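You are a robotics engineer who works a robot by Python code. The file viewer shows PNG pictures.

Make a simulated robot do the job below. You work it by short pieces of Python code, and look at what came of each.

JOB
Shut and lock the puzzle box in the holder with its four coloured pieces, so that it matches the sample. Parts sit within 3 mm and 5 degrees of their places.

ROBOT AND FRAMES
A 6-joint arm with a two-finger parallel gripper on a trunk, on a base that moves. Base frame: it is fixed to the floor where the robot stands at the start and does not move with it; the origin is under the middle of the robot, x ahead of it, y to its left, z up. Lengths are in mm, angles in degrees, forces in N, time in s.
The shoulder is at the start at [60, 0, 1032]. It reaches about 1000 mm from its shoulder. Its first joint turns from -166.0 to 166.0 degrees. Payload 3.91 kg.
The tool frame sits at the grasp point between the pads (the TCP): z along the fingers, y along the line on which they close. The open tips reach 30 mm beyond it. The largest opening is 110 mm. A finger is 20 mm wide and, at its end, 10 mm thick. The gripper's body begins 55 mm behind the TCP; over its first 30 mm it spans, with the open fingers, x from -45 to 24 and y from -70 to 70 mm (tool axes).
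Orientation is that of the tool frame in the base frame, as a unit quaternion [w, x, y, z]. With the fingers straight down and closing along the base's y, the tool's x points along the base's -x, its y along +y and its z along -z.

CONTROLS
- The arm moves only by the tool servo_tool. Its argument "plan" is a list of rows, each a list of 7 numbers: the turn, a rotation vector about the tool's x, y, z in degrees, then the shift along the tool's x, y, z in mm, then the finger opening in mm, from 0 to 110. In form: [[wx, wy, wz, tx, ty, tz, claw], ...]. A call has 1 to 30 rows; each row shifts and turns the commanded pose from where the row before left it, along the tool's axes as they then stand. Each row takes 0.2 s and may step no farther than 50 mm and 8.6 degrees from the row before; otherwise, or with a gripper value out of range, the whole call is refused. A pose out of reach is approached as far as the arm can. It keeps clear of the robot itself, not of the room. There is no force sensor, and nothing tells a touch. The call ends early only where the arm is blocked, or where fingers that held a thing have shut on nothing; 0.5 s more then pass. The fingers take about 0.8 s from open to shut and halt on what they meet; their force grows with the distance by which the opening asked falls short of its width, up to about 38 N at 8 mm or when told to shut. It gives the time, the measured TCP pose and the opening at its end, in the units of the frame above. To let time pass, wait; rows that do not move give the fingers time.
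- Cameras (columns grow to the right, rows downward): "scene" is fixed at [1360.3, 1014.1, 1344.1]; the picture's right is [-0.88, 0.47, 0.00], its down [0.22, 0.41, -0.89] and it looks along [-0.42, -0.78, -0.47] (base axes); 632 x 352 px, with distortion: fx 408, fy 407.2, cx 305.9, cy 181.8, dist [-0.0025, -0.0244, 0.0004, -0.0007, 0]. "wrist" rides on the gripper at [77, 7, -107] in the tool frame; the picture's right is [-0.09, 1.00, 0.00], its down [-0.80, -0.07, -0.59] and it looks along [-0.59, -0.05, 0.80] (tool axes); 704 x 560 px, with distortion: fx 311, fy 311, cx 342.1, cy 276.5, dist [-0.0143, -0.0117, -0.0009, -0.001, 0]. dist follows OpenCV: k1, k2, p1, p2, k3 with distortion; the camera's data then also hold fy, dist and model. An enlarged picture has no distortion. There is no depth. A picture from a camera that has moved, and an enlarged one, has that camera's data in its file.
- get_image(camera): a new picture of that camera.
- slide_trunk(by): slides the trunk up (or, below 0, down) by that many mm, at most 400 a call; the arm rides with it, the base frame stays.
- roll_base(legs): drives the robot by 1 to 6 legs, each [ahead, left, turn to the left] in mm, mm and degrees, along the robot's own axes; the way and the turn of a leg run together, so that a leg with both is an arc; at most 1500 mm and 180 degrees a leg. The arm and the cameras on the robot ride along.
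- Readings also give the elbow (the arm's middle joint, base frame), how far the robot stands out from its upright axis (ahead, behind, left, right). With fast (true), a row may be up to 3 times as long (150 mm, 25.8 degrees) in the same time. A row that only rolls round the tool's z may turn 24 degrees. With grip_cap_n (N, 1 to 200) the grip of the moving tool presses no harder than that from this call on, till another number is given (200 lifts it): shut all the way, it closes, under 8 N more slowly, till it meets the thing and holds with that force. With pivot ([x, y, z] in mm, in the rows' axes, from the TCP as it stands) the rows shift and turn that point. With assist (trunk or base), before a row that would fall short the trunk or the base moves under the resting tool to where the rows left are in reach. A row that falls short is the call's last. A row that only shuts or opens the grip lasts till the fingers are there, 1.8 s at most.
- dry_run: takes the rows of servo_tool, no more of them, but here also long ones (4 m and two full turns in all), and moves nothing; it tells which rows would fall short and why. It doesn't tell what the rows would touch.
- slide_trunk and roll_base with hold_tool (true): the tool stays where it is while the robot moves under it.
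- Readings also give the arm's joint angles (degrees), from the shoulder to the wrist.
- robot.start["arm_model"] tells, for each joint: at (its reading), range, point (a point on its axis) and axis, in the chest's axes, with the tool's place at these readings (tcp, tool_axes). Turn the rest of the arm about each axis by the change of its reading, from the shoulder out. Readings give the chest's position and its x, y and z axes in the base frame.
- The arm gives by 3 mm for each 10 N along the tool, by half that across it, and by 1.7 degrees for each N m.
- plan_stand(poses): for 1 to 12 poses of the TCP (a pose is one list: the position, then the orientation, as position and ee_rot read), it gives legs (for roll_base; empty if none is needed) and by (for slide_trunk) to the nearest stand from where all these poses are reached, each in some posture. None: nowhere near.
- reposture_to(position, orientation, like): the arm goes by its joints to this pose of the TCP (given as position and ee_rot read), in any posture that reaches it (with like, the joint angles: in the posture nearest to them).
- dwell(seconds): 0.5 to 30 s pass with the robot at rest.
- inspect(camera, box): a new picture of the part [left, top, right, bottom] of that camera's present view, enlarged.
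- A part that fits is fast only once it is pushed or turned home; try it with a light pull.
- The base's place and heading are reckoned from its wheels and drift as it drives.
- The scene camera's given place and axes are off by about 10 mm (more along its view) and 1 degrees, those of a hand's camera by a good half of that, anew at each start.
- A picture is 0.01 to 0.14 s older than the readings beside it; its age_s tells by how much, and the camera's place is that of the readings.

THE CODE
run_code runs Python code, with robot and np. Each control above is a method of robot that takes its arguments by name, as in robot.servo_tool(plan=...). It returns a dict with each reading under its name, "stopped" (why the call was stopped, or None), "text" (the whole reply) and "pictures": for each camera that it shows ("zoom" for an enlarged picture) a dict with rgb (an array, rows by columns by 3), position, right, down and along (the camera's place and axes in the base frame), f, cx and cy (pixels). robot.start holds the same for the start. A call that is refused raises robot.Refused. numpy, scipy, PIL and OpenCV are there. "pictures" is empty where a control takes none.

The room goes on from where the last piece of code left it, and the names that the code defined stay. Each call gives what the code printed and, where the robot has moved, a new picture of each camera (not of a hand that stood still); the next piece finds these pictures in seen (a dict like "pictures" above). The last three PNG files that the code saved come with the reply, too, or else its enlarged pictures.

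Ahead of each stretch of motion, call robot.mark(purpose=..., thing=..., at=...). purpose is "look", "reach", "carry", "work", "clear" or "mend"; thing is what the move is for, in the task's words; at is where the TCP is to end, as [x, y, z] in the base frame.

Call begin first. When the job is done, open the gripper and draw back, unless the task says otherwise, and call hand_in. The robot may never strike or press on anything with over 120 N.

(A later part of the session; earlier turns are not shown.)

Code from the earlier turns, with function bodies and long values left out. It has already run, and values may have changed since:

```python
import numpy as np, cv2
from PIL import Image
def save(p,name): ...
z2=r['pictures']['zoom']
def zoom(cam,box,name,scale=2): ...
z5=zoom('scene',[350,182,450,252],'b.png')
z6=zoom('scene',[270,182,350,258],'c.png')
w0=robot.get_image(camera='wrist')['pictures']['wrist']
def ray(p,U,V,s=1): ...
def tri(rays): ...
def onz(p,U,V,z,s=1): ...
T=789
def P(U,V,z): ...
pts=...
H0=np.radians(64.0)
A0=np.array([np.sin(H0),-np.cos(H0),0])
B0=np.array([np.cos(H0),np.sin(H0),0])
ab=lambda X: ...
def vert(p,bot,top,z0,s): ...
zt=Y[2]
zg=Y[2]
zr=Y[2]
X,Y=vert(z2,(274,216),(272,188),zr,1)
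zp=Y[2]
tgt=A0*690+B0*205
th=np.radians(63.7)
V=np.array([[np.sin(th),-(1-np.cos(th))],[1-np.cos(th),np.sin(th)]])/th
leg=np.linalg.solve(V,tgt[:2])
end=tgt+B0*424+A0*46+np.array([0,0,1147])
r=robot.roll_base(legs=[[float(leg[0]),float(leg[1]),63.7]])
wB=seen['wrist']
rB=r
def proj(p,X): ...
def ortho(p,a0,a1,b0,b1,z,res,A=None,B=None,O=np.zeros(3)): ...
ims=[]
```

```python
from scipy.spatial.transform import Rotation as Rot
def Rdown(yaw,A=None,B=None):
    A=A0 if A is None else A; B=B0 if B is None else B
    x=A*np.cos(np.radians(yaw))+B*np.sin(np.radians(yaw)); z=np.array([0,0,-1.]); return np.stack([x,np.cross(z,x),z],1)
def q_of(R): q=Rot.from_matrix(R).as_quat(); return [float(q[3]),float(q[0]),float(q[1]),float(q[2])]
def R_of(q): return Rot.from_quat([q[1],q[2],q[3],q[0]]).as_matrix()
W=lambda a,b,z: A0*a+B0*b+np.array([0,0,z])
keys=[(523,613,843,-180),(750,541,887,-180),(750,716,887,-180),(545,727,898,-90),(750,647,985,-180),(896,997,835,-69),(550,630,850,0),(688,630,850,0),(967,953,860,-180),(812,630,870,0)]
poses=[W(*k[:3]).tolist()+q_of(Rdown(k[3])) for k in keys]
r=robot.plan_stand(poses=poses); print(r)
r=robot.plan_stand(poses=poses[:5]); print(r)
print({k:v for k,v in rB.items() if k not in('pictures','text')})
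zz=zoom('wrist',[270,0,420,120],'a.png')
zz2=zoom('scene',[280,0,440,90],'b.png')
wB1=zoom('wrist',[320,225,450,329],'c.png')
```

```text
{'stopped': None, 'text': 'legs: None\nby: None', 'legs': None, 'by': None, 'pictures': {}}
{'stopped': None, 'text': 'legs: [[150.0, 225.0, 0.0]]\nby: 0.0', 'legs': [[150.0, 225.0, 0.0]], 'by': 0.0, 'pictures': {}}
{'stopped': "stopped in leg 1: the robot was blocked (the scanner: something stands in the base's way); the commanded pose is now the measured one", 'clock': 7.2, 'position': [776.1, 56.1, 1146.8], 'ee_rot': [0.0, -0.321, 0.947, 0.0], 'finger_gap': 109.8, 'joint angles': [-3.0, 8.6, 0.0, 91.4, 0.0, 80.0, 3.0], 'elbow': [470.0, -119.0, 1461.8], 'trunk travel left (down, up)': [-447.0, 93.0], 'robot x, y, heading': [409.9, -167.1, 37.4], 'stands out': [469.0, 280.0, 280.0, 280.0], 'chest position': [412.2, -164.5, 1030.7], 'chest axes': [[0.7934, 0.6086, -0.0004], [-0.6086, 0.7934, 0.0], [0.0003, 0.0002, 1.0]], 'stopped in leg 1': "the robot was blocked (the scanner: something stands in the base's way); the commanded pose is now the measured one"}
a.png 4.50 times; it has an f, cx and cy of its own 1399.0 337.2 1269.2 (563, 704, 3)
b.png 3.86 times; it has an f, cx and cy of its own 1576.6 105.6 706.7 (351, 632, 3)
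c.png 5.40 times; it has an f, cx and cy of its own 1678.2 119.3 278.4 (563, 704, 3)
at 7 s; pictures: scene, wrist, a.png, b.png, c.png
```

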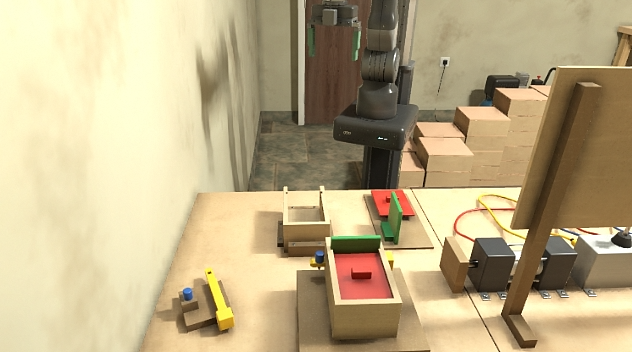

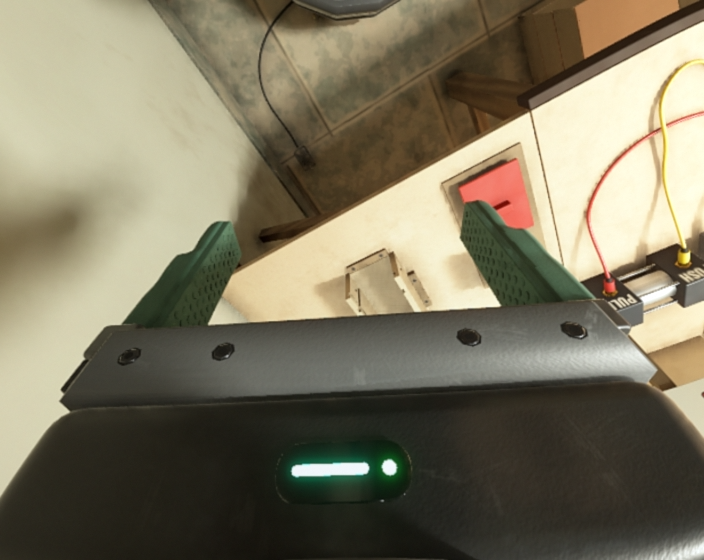

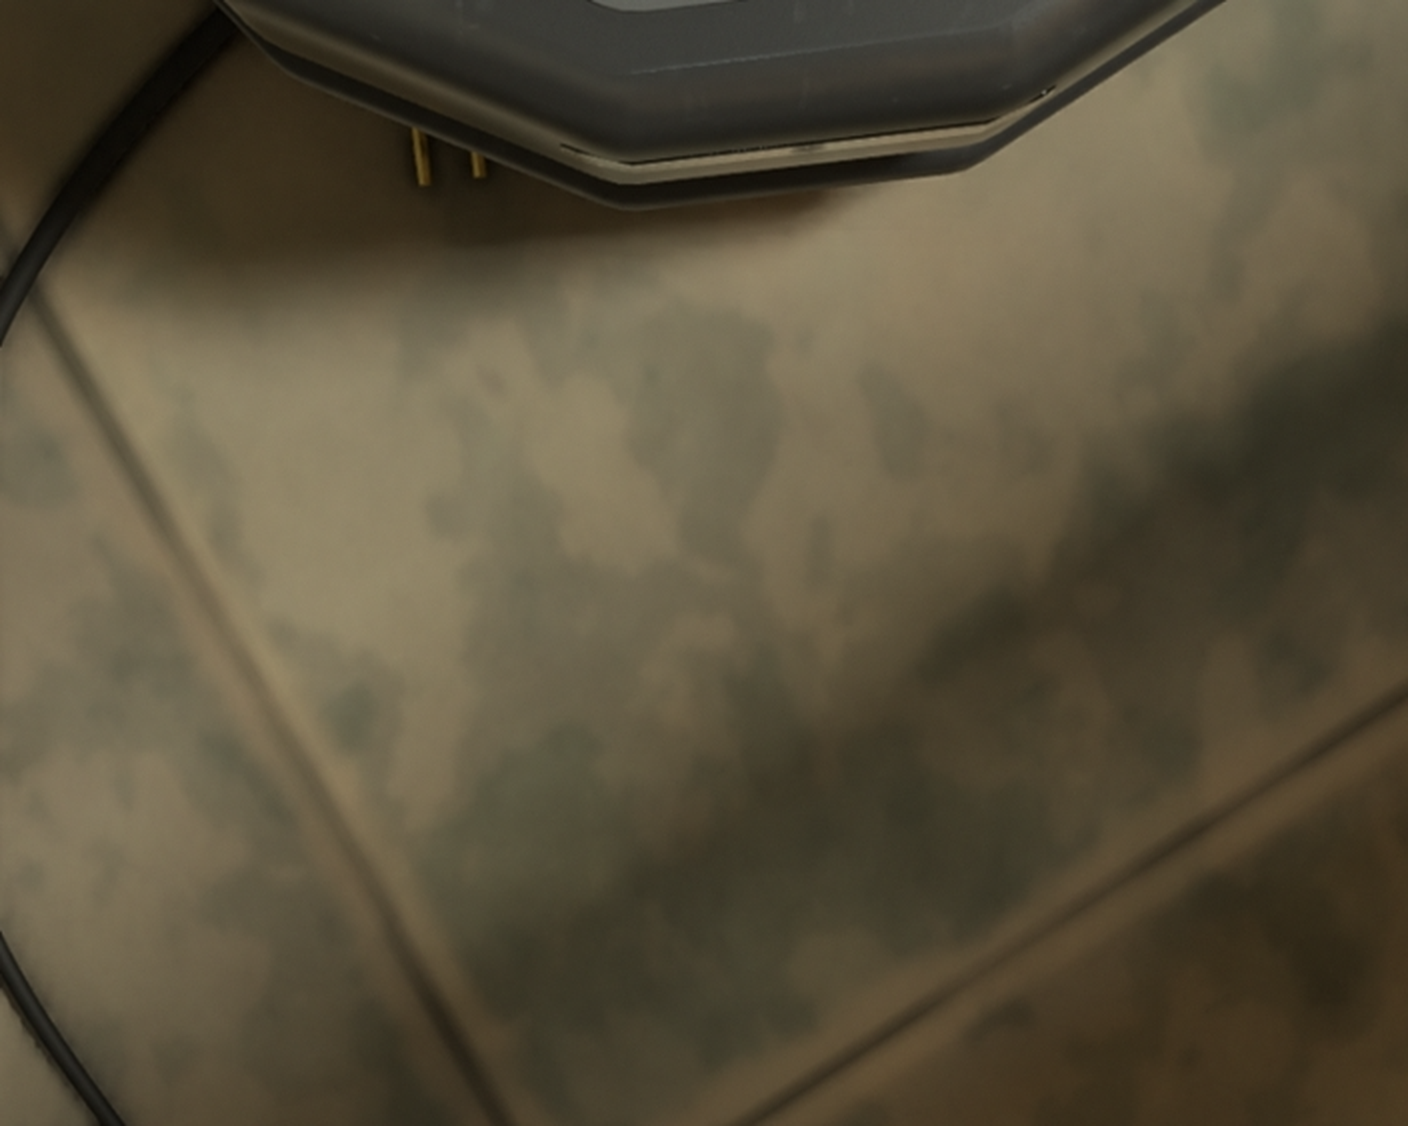

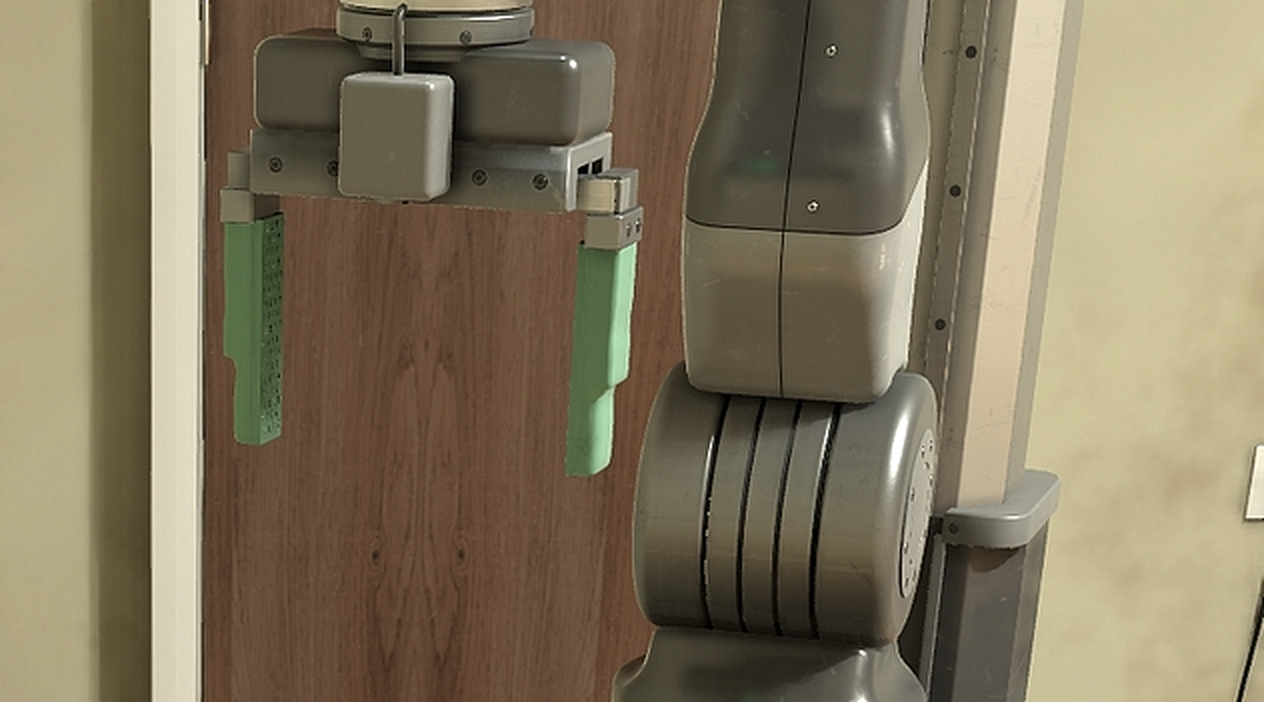

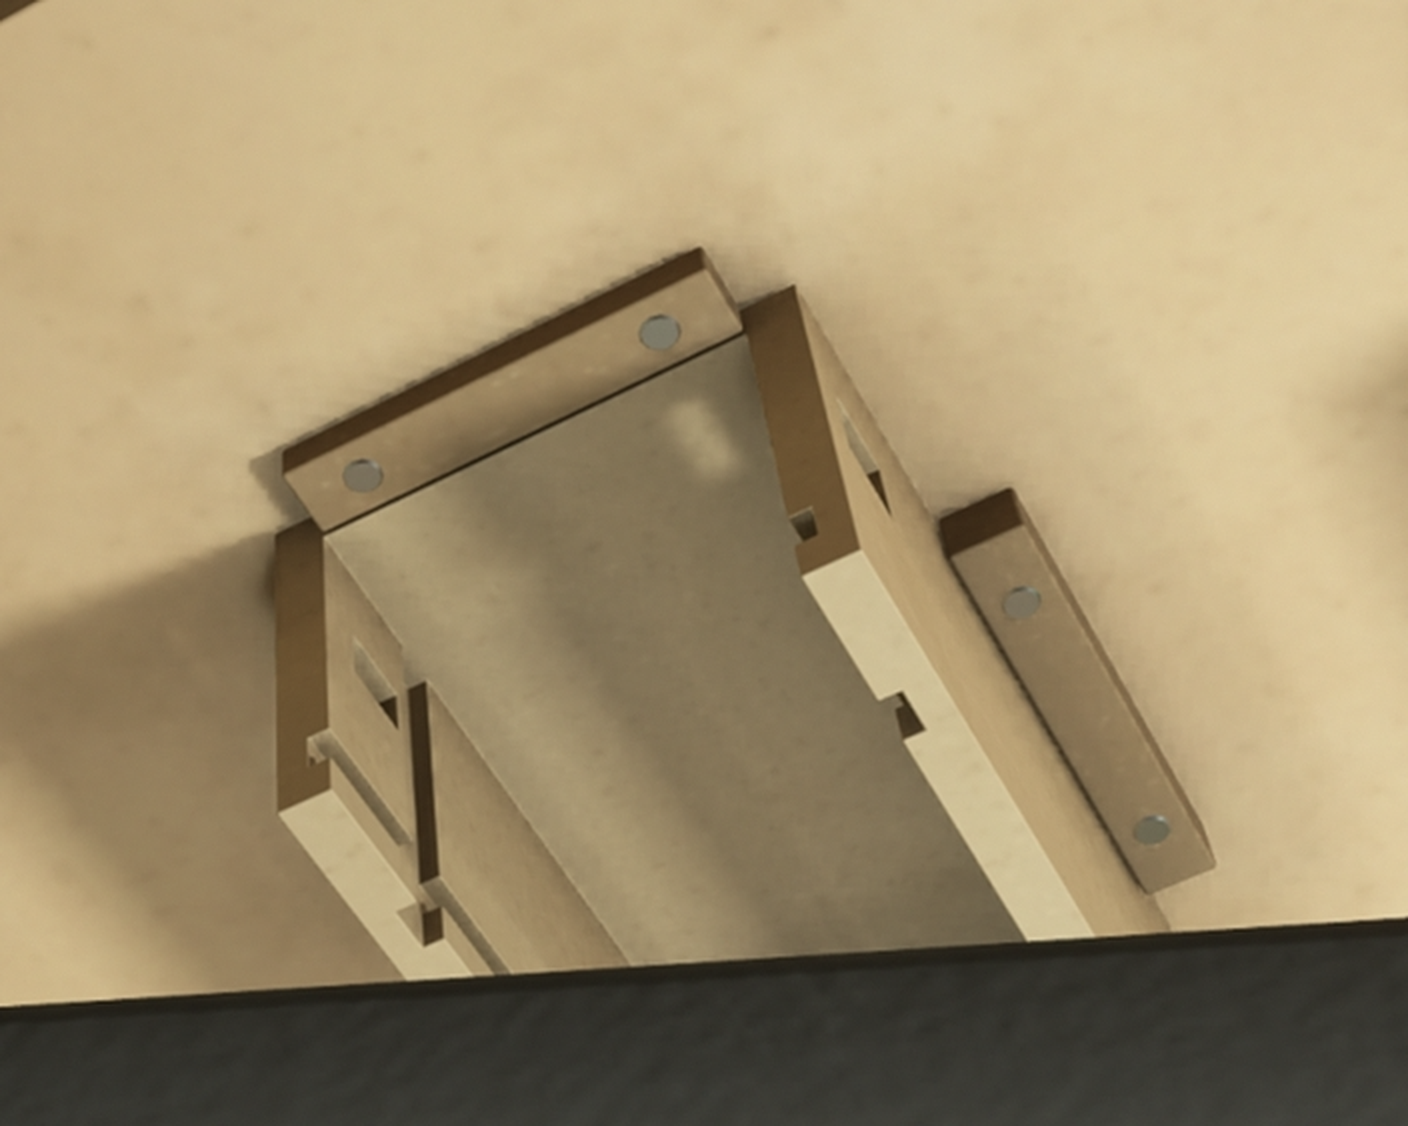

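```python
def stand_of(legs,st):
    x,y,h=st; h=np.radians(h)
    for f,l,t in legs:
        t=np.radians(t)
        V=np.eye(2) if abs(t)<1e-6 else np.array([[np.sin(t),-(1-np.cos(t))],[1-np.cos(t),np.sin(t)]])/t
        d=np.array([[np.cos(h),-np.sin(h)],[np.sin(h),np.cos(h)]])@V@[f,l]; x+=d[0];y+=d[1];h+=t
    return ab(np.array([x,y,np.degrees(h)]))
st=rB['robot x, y, heading']
for k,p in zip(keys,poses):
    r=robot.plan_stand(poses=[p]); print(k,r['legs'],r['by'],None if r['legs'] is None else stand_of(r['legs'],st))
```

```text
(523, 613, 843, -180) [] 0.0 [441.7  29.5  37.4]
(750, 541, 887, -180) [] 0.0 [441.7  29.5  37.4]
(750, 716, 887, -180) [[150.0, 225.0, 0.0]] 0.0 [307.6 264.4  37.4]
(545, 727, 898, -90) [] 0.0 [441.7  29.5  37.4]
(750, 647, 985, -180) [] 0.0 [441.7  29.5  37.4]
(896, 997, 835, -69) None None None
(550, 630, 850, 0) [] 0.0 [441.7  29.5  37.4]
(688, 630, 850, 0) [] 0.0 [441.7  29.5  37.4]
(967, 953, 860, -180) None None None
(812, 630, 870, 0) [] 0.0 [441.7  29.5  37.4]
at 7 s; pictures: scene, wrist
```

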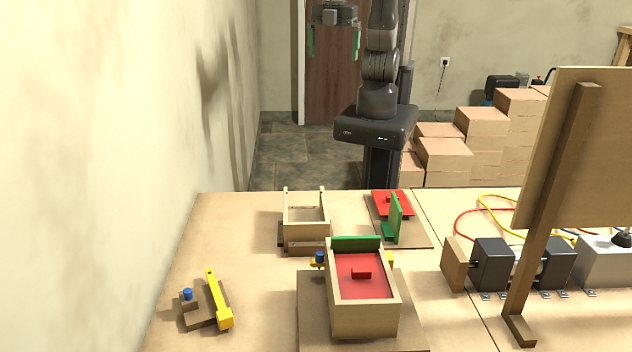

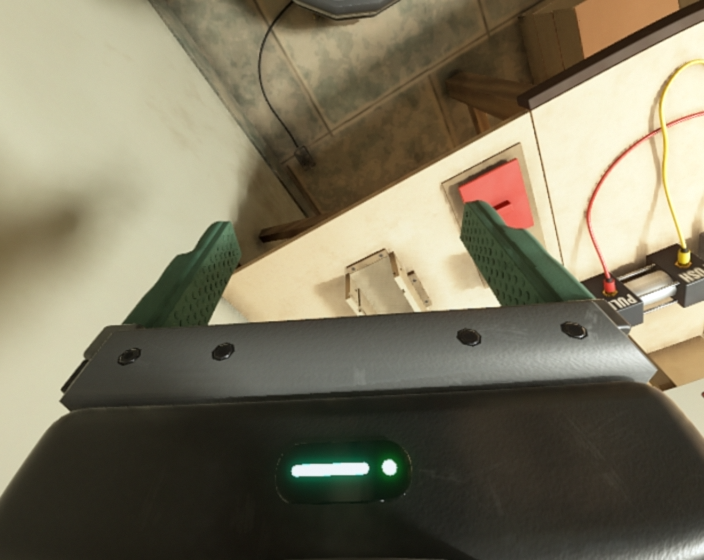

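```python
AM=robot.start['arm_model']
def fk(q):
    Rm=np.eye(3);t=np.zeros(3);P_=[]
    for i in range(7):
        ax=np.array(AM['axis'][i]);p=np.array(AM['point'][i]);P_.append(Rm@p+t)
        if np.linalg.norm(ax)<.5: continue
        Ri=Rot.from_rotvec(ax/np.linalg.norm(ax)*np.radians(q[i]-AM['at'][i])).as_matrix()
        t=t+Rm@(p-Ri@p);Rm=Rm@Ri
    return Rm@np.array(AM['tcp'])+t, Rm@np.array(AM['tool_axes']).T,P_
from scipy.optimize import least_squares
def ik(p,R,chest,head,q0=None):
    Rc=Rot.from_euler('z',head,degrees=True).as_matrix(); pl=Rc.T@(p-chest);Rl=Rc.T@R
    q0=np.array(AM['at'] if q0 is None else q0,float)
    def f(q):
        a,b,_=fk(q); return np.r_[a-pl,300*Rot.from_matrix(b@Rl.T).as_rotvec(),q[2]]
    s=least_squares(f,q0); return s.x,np.linalg.norm(s.fun)
for stand in [(690,205,64),(650,220,60),(442,29,37.4)]:
    print(stand)
    for k in keys: print('  ',k,*ik(W(*k[:3]),Rdown(k[3]),W(stand[0],stand[1],1030.5),stand[2]))
cur_p=np.array(rB['position']);cur_R=R_of(rB['ee_rot'])
for k in [(750,716,887,-180),(760,770,835,-69),(770,790,835,-69)]:
    row=np.r_[np.degrees(Rot.from_matrix(cur_R.T@Rdown(k[3])).as_rotvec()),cur_R.T@(W(*k[:3])-cur_p),100]
    print(k,robot.dry_run(plan=[row.tolist()])['text'])
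```

```text
(690, 205, 64)
   (523, 613, 843, -180) [-35.3  41.5   0.  109.1   0.   29.5 125.3] 4.0811068016613554e-12
   (750, 541, 887, -180) [ -1.1  27.6   0.  125.2  -0.   27.3  91.1] 2.015247555470749e-13
   (750, 716, 887, -180) [-0.7 40.6 -0.  96.4 -0.  42.9 90.7] 9.067278521190289e-13
   (545, 727, 898, -90) [-25.1  41.9  -0.   90.9   0.   47.2  25.1] 4.457579730569038e-10
   (750, 647, 985, -180) [ -0.8  23.2  -0.  103.6  -0.   53.2  90.8] 9.862028614388666e-14
   (896, 997, 835, -69) [ 10.8  79.6  -0.   21.3  -0.   79.1 -31.8] 2.967549041598233e-13
   (550, 630, 850, 0) [-30.5  40.7  -0.  108.2   0.   31.1 -59.5] 2.704602987000392e-13
   (688, 630, 850, 0) [-10.6  39.2  -0.  112.5   0.   28.3 -79.4] 1.8029252223687269e-13
   (967, 953, 860, -180) [16.9 74.2 -0.  29.  -0.  76.8 73.1] 4.4995240885029743e-13
   (812, 630, 870, 0) [  8.7  37.5   0.  108.9  -0.   33.6 -98.7] 7.219388310598462e-10
(650, 220, 60)
   (523, 613, 843, -180) [-35.9  39.9   0.  113.7   0.   26.4 121.9] 5.147529778707075e-11
   (750, 541, 887, -180) [  2.6  27.3   0.  125.8  -0.   26.9  83.4] 2.3786038996699083e-13
   (750, 716, 887, -180) [ 0.  39.9 -0.  97.9 -0.  42.1 86. ] 1.5213476981125074e-12
   (545, 727, 898, -90) [-25.8  39.8  -0.   95.2   0.   45.   21.8] 3.433984862272217e-10
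   (750, 647, 985, -180) [  0.7  22.4   0.  104.8  -0.   52.8  85.3] 1.972874119887272e-13
   (896, 997, 835, -69) [  9.7  78.9  -0.   23.   -0.   78.2 -34.7] 4.704691487444347e-13
   (550, 630, 850, 0) [-30.8  39.2  -0.  112.5   0.   28.3 -63.2] 1.5476268020513389e-13
   (688, 630, 850, 0) [ -9.1  38.4  -0.  114.7   0.   26.9 -84.9] 1.53542529827428e-13
   (967, 953, 860, -180) [15.9 74.3 -0.  28.8 -0.  76.9 70.1] 5.510354119784508e-13
   (812, 630, 870, 0) [  10.5   37.4   -0.   109.    -0.    33.6 -104.5] 9.986230827032507e-10
(442, 29, 37.4)
   (523, 613, 843, -180) [-27.8  51.9   0.   82.6   0.   45.6  91.2] 1.5292556121857462e-13
   (750, 541, 887, -180) [-2.  47.8  0.  81.  -0.  51.2 65.4] 6.68073387289633e-13
   (750, 716, 887, -180) [-8.1 64.8 -0.  44.8  0.  70.5 71.4] 2.326345419931918e-13
   (545, 727, 898, -90) [-25.6  58.3   0.   56.4   0.   65.3  -1. ] 2.4817790015579912e-12
   (750, 647, 985, -180) [-6.  50.2 -0.  57.   0.  72.8 69.4] 4.0162794099390427e-11
   (896, 997, 835, -69) [ -6.   96.7   0.  -14.4  -0.6  79.6 -41.6] 174.9051217071077
   (550, 630, 850, 0) [-24.9  52.9   0.   78.5   0.   48.7 -91.7] 8.352541113926183e-14
   (688, 630, 850, 0) [ -11.1   56.1   -0.    70.9    0.    53.  -105.5] 1.766930513410743e-13
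   (967, 953, 860, -180) [ -1.3  95.1   0.  -14.4  -0.6  81.6  64.7] 169.83392543590713
   (812, 630, 870, 0) [  -0.3   60.2   -0.    57.7   -0.    62.1 -116.3] 4.3952493770452743e-13
(750, 716, 887, -180) every row is in reach
(760, 770, 835, -69) every row is in reach
(770, 790, 835, -69) every row is in reach
at 7 s; pictures: scene, wrist
```

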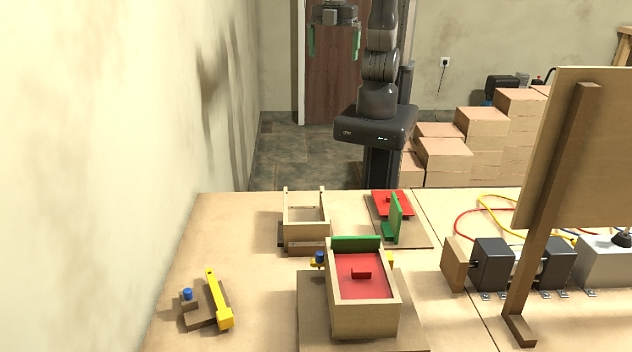

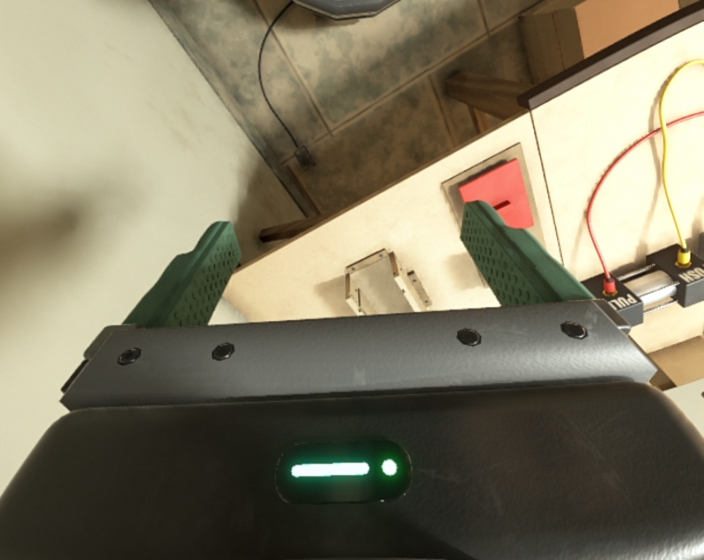

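```python
def leg_to(st,a,b,head):
    d=W(a,b,0)[:2]-np.array(st[:2]); h=np.radians(st[2]); t=np.radians(head-st[2])
    V=np.eye(2) if abs(t)<1e-6 else np.array([[np.sin(t),-(1-np.cos(t))],[1-np.cos(t),np.sin(t)]])/t
    l=np.linalg.solve(V,np.array([[np.cos(h),np.sin(h)],[-np.sin(h),np.cos(h)]])@d)
    return [float(l[0]),float(l[1]),float(head-st[2])]
def tcp_at(a,b,head): return W(a,b,1147)+Rot.from_euler('z',head,degrees=True).apply([424,-46,0])
lg=leg_to(st,640,215,58); print(lg)
robot.mark(purpose='reach',thing='red lid',at=tcp_at(640,215,58).round().tolist())
r=robot.roll_base(legs=[lg]); print(r['text']); rC=r; st=r['robot x, y, heading']; print(ab(np.array(st)))
```

```text
[234.97291260006767, -139.04457245487708, 20.6]
clock: 8.8
position: [776.1, 56.1, 1146.8]
ee_rot: [0.0, -0.321, 0.947, 0.0]
finger_gap: 109.8
joint angles: [-3.0, 8.6, 0.0, 91.4, 0.0, 80.0, 3.0]
elbow: [470.0, -119.0, 1461.8]
trunk travel left (down, up): [-447.0, 93.0]
robot x, y, heading: [410.0, -167.1, 37.4]
stands out: [469.0, 280.0, 280.0, 280.0]
chest position: [412.2, -164.5, 1030.7]
chest axes: [[0.7934, 0.6086, -0.0004], [-0.6086, 0.7934, 0.0], [0.0003, 0.0002, 1.0]]
stopped in leg 1: the robot was blocked (the scanner: something stands in the base's way); the commanded pose is now the measured one
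[441.8  29.5  37.4]
at 9 s; pictures: scene, wrist
```

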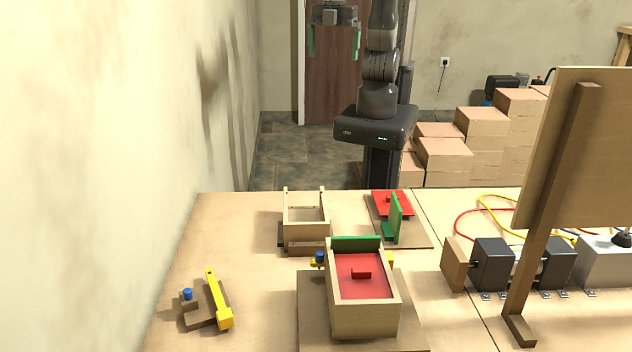

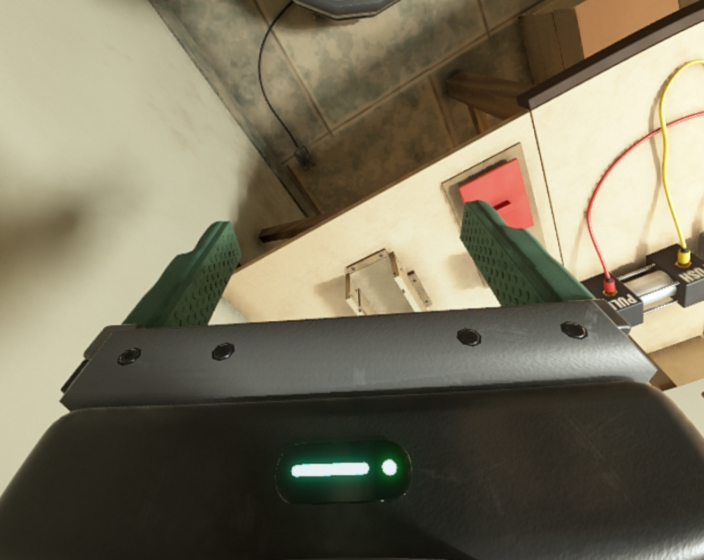

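```python
print('prong',ab(onz(zz,424,184,8,2)),ab(onz(zz,479,176,8,2)))
lg=leg_to(st,442,215,st[2]); print(lg)
robot.mark(purpose='reach',thing='red lid',at=tcp_at(442,215,st[2]).round().tolist())
r=robot.roll_base(legs=[lg]); print(r['text']); rC=r; st=r['robot x, y, heading']; print(ab(np.array(st)))
```

```text
prong [662.4 211.9   8. ] [645.3 220.    8. ]
[165.93518614344015, 82.82280858035064, 0.0]
clock: 10.5
position: [776.1, 56.1, 1146.8]
ee_rot: [0.0, -0.321, 0.947, 0.0]
finger_gap: 109.8
joint angles: [-3.0, 8.6, 0.0, 91.4, 0.0, 80.0, 3.0]
elbow: [470.0, -119.0, 1461.8]
trunk travel left (down, up): [-447.0, 93.0]
robot x, y, heading: [410.0, -167.1, 37.4]
stands out: [469.0, 280.0, 280.0, 280.0]
chest position: [412.2, -164.5, 1030.7]
chest axes: [[0.7934, 0.6086, -0.0004], [-0.6086, 0.7934, 0.0], [0.0003, 0.0002, 1.0]]
stopped in leg 1: the robot was blocked (the scanner: something stands in the base's way); the commanded pose is now the measured one
[441.8  29.5  37.4]
at 11 s; pictures: scene, wrist
```

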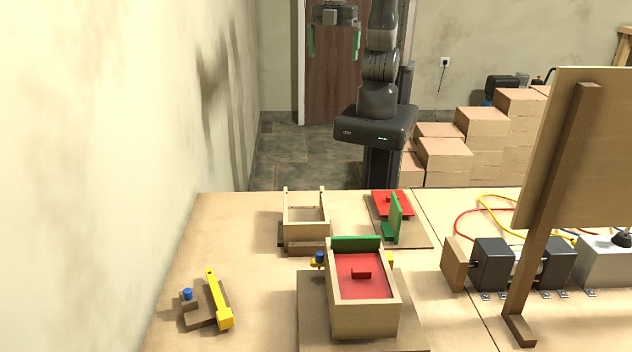

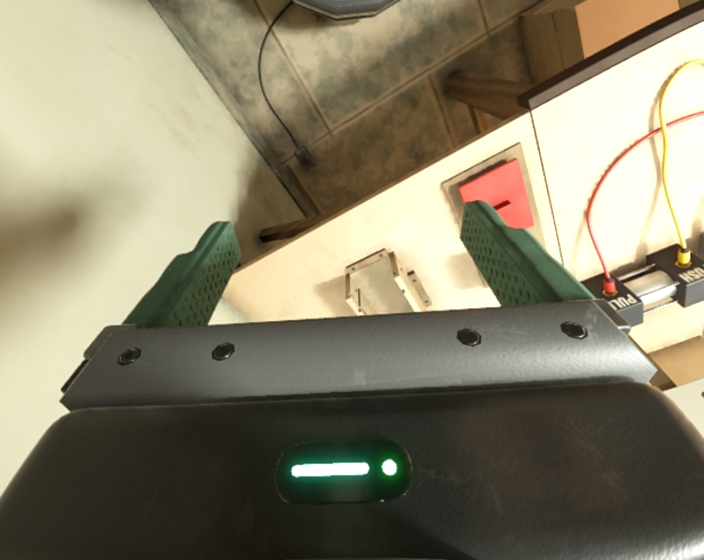

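```python
lg=leg_to(st,690,20,st[2]); print(lg)
robot.mark(purpose='reach',thing='red lid',at=tcp_at(690,20,st[2]).round().tolist())
print(ab(tcp_at(690,20,st[2])))
r=robot.roll_base(legs=[leg_to(st,660,22,st[2])]); print(r['text']); rC=r; st=r['robot x, y, heading']; print(ab(np.array(st)))
```

```text
[102.6193637437782, -226.24046428437273, 0.0]
[ 921.   378.5 1147. ]
clock: 12.5
position: [966.4, -46.0, 1147.5]
ee_rot: [0.0, -0.321, 0.947, 0.001]
finger_gap: 109.8
joint angles: [-3.0, 8.6, 0.0, 91.4, 0.0, 80.0, 3.0]
elbow: [660.1, -221.0, 1465.9]
trunk travel left (down, up): [-447.0, 93.0]
robot x, y, heading: [607.7, -267.0, 37.6]
stands out: [467.0, 280.0, 280.0, 280.0]
chest position: [601.9, -266.8, 1032.2]
chest axes: [[0.7933, 0.6089, 0.0012], [-0.6089, 0.7933, 0.0011], [-0.0002, -0.0016, 1.0]]
[663.2  26.4  37.6]
at 12 s; pictures: scene, wrist
```

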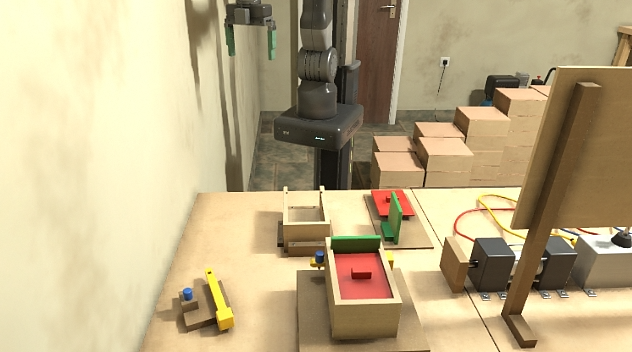

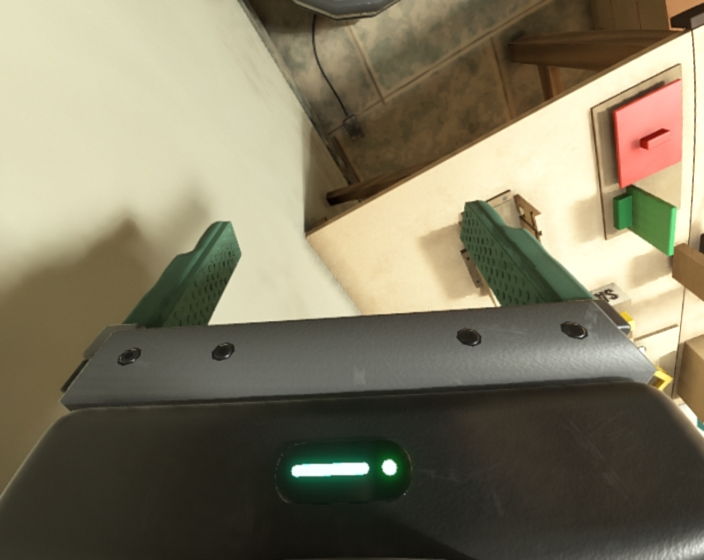

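```python
wC=seen['wrist']
robot.mark(purpose='reach',thing='red lid',at=tcp_at(700,200,64).round().tolist())
r=robot.roll_base(legs=[leg_to(st,700,22,64),[178,0,0]]); print(r['text']); rC=r; st=r['robot x, y, heading']; print(ab(np.array(st)))
```

```text
clock: 15.6
position: [948.3, 233.7, 1146.2]
ee_rot: [-0.002, -0.524, 0.852, 0.0]
finger_gap: 109.8
joint angles: [-3.0, 8.7, 0.0, 91.4, 0.0, 80.0, 3.0]
elbow: [747.4, -57.0, 1465.6]
trunk travel left (down, up): [-447.0, 93.0]
robot x, y, heading: [714.3, -126.6, 62.9]
stands out: [470.0, 280.0, 280.0, 280.0]
chest position: [714.4, -123.4, 1031.2]
chest axes: [[0.4502, 0.8929, -0.0006], [-0.8929, 0.4502, 0.0], [0.0003, 0.0005, 1.0]]
[697.5 199.3  62.9]
at 16 s; pictures: scene, wrist
```

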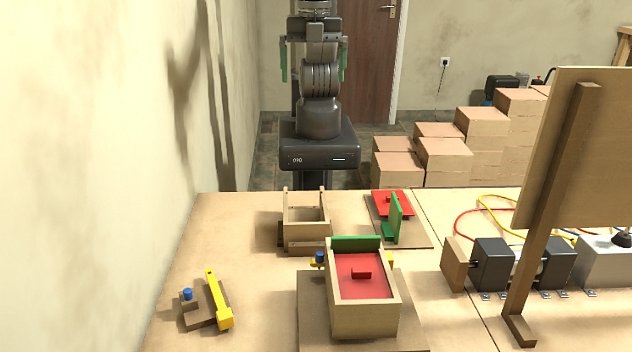

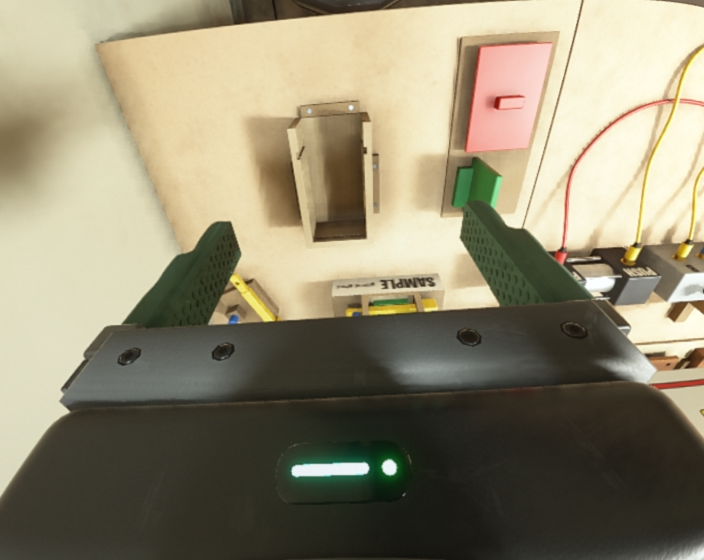

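```python
wD=seen['wrist']
d1=zoom('wrist',[255,90,425,250],'a.png')
d2=zoom('wrist',[325,250,450,335],'b.png')
d3=zoom('wrist',[420,25,600,220],'c.png')
for p in (wD,d1,d2): print(np.array2string(np.array([p[k] for k in('position','right','down','along')]),precision=4))
r=robot.get_image(camera='wrist'); print(r['text'], r.keys())
```

```text
a.png 3.49 times; it has an f, cx and cy of its own 1085.0 358.7 655.5 (563, 704, 3)
b.png 5.61 times; it has an f, cx and cy of its own 1745.6 95.8 190.8 (563, 704, 3)
c.png 2.72 times; it has an f, cx and cy of its own 846.4 -123.3 716.9 (563, 704, 3)
[[ 905.6     166.9    1254.1   ]
 [  -0.8494    0.5278   -0.0004]
 [   0.4248    0.684     0.5929]
 [   0.3131    0.5035   -0.8052]]
[[ 905.6     166.9    1254.1   ]
 [  -0.8494    0.5278   -0.0004]
 [   0.4248    0.684     0.5929]
 [   0.3131    0.5035   -0.8052]]
[[ 905.6     166.9    1254.1   ]
 [  -0.8494    0.5278   -0.0004]
 [   0.4248    0.684     0.5929]
 [   0.3131    0.5035   -0.8052]]
taken dict_keys(['stopped', 'text', 'taken', 'pictures'])
at 16 s; pictures: a.png, b.png, c.png
```

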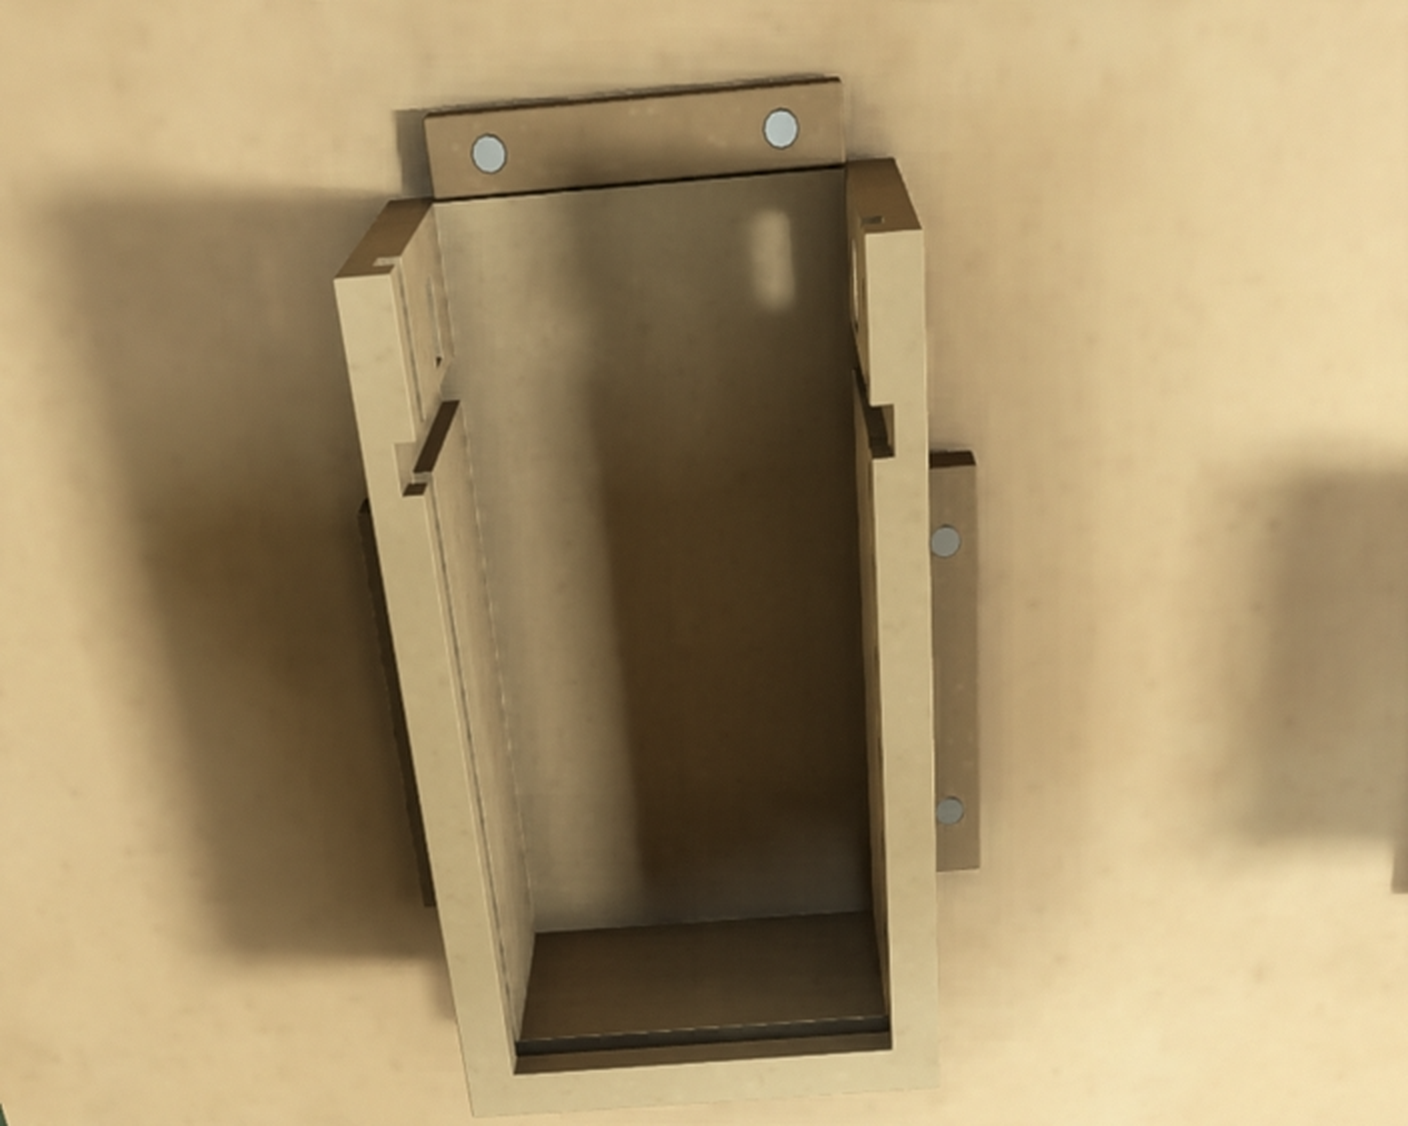

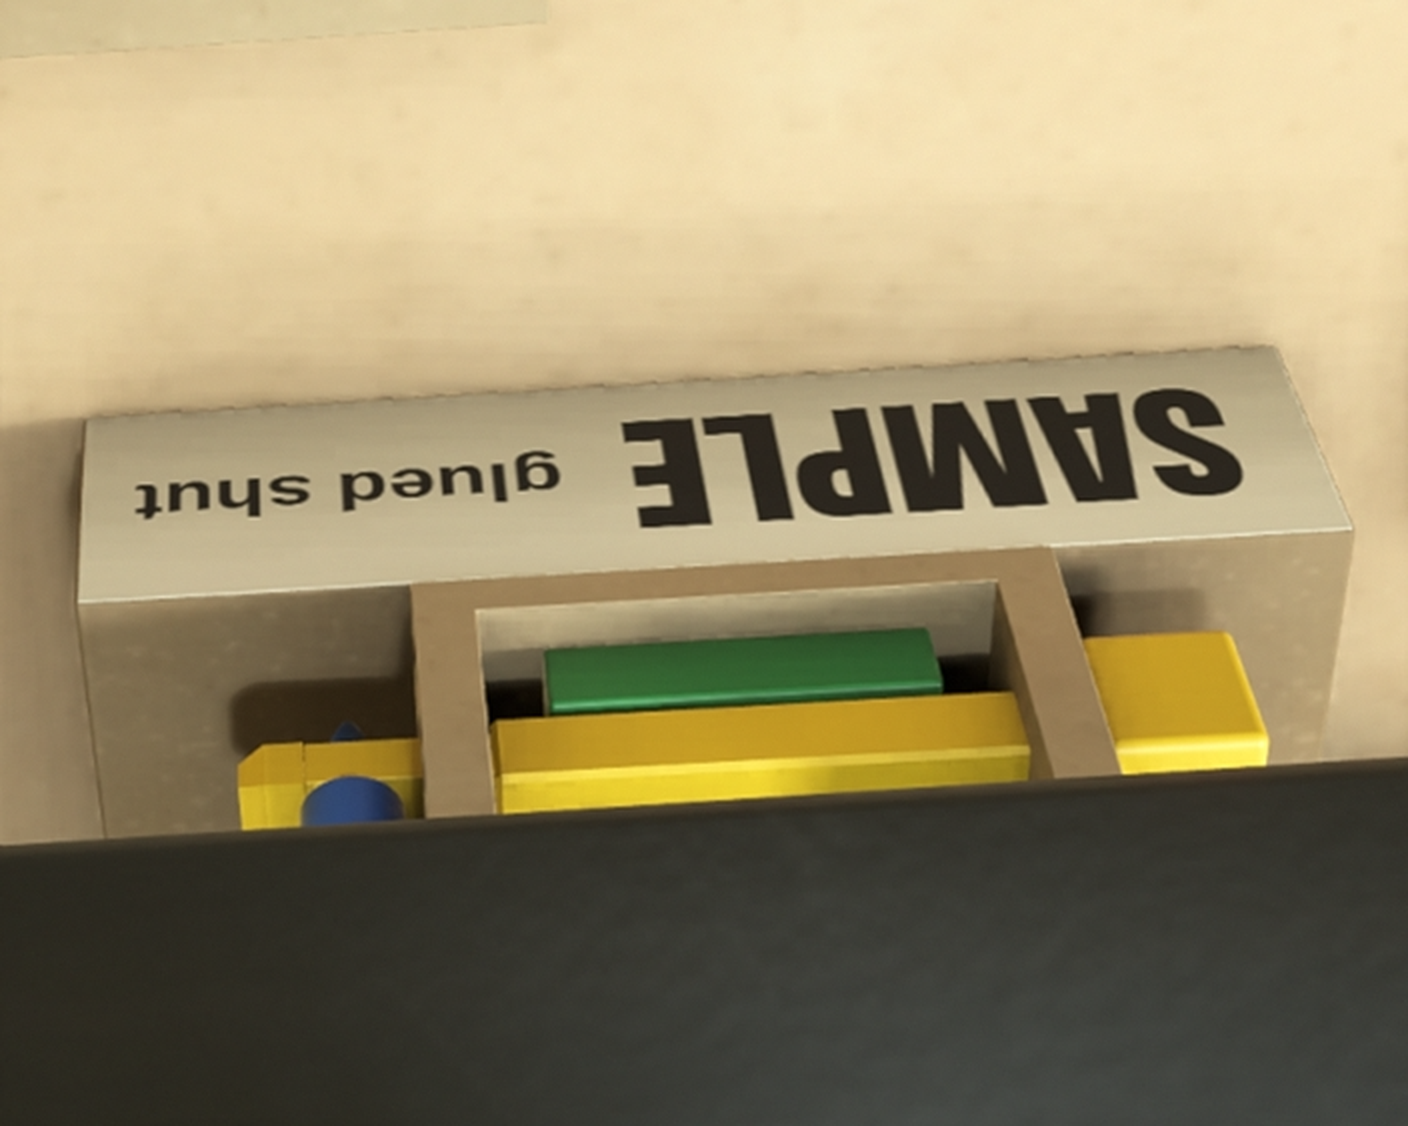

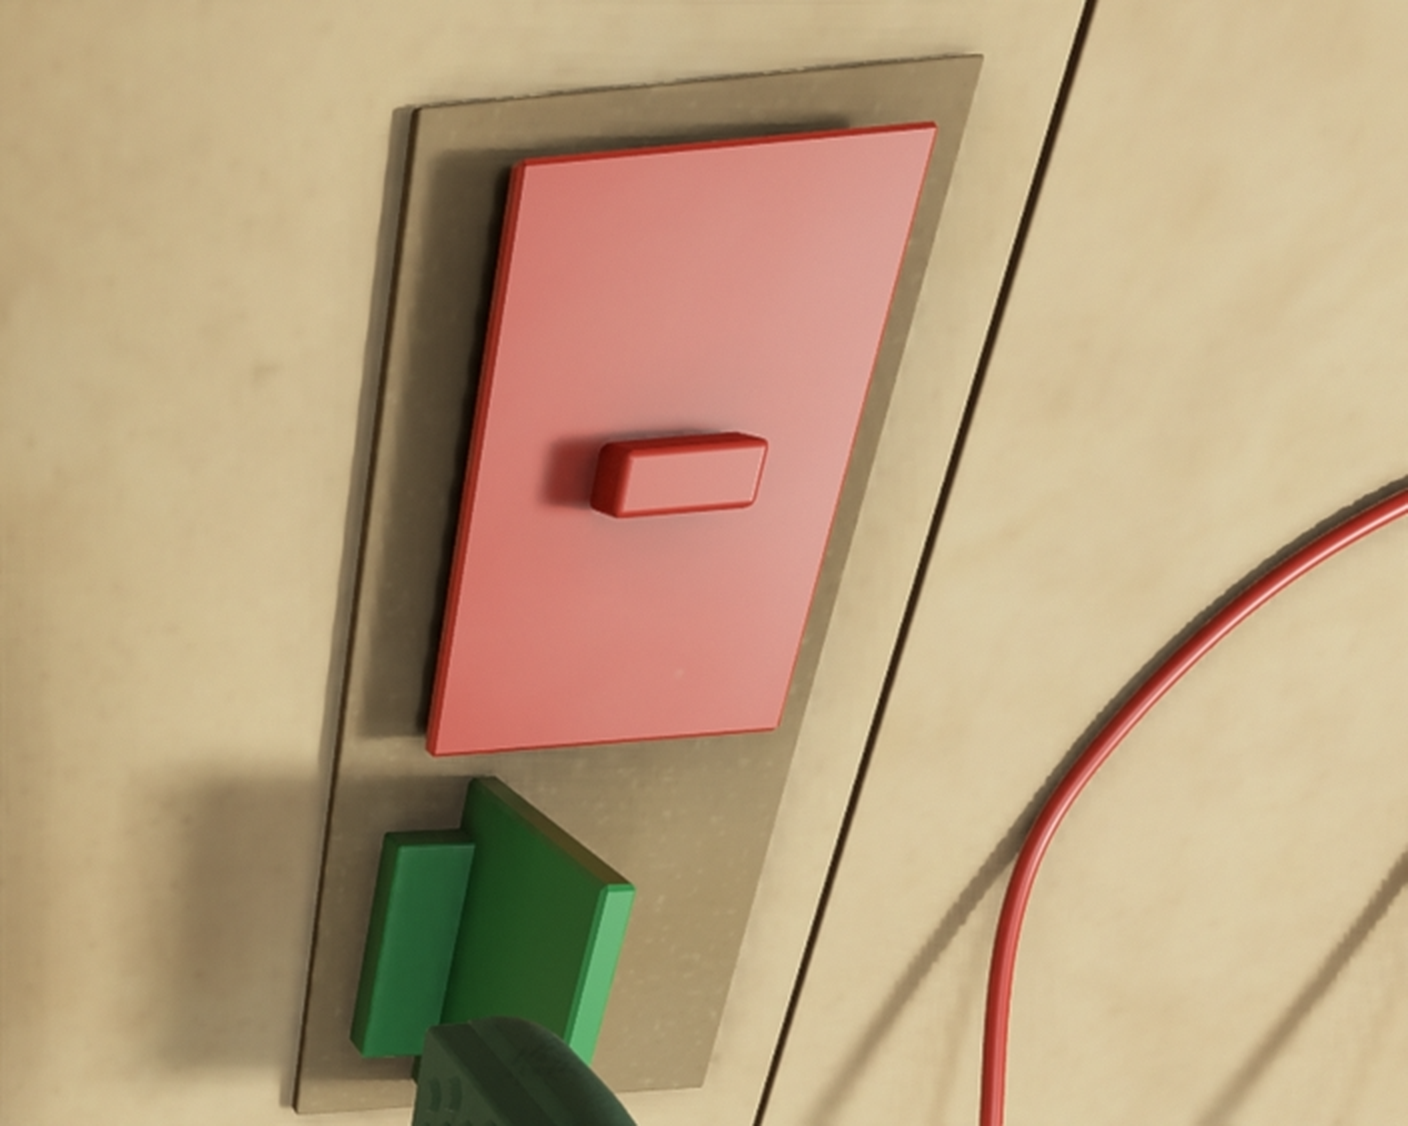

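```python
f1=zoom('wrist',[115,210,265,335],'a.png')
f2=zoom('wrist',[450,190,600,315],'b.png')
f3=zoom('scene',[262,10,368,90],'c.png')
for rr,p in ((robot.start,w0),(rB,wB),(rC,wD)):
    R=R_of(rr['ee_rot']); print(np.array2string(R.T@(p['position']-rr['position']),precision=2), np.array2string(np.array([R.T@p[k] for k in('right','down','along')]).ravel(),precision=4))
```

```text
a.png 4.46 times; it has an f, cx and cy of its own 1386.4 1035.4 298.9 (563, 704, 3)
b.png 4.42 times; it has an f, cx and cy of its own 1373.9 -469.1 388.9 (563, 704, 3)
c.png 4.36 times; it has an f, cx and cy of its own 1779.3 275.9 752.5 (351, 632, 3)
[  77.7    7.4 -108.3] [-0.0887  0.996   0.0013 -0.8017 -0.0706 -0.5935 -0.5911 -0.0538  0.8049]
[  77.19    7.1  -108.5 ] [-0.0879  0.9961 -0.0006 -0.8017 -0.0711 -0.5935 -0.5912 -0.0517  0.8048]
[  79.25    8.2  -107.61] [-0.0879  0.9962  0.0022 -0.8001 -0.0693 -0.5958 -0.5933 -0.054   0.8031]
at 16 s; pictures: a.png, b.png, c.png
```

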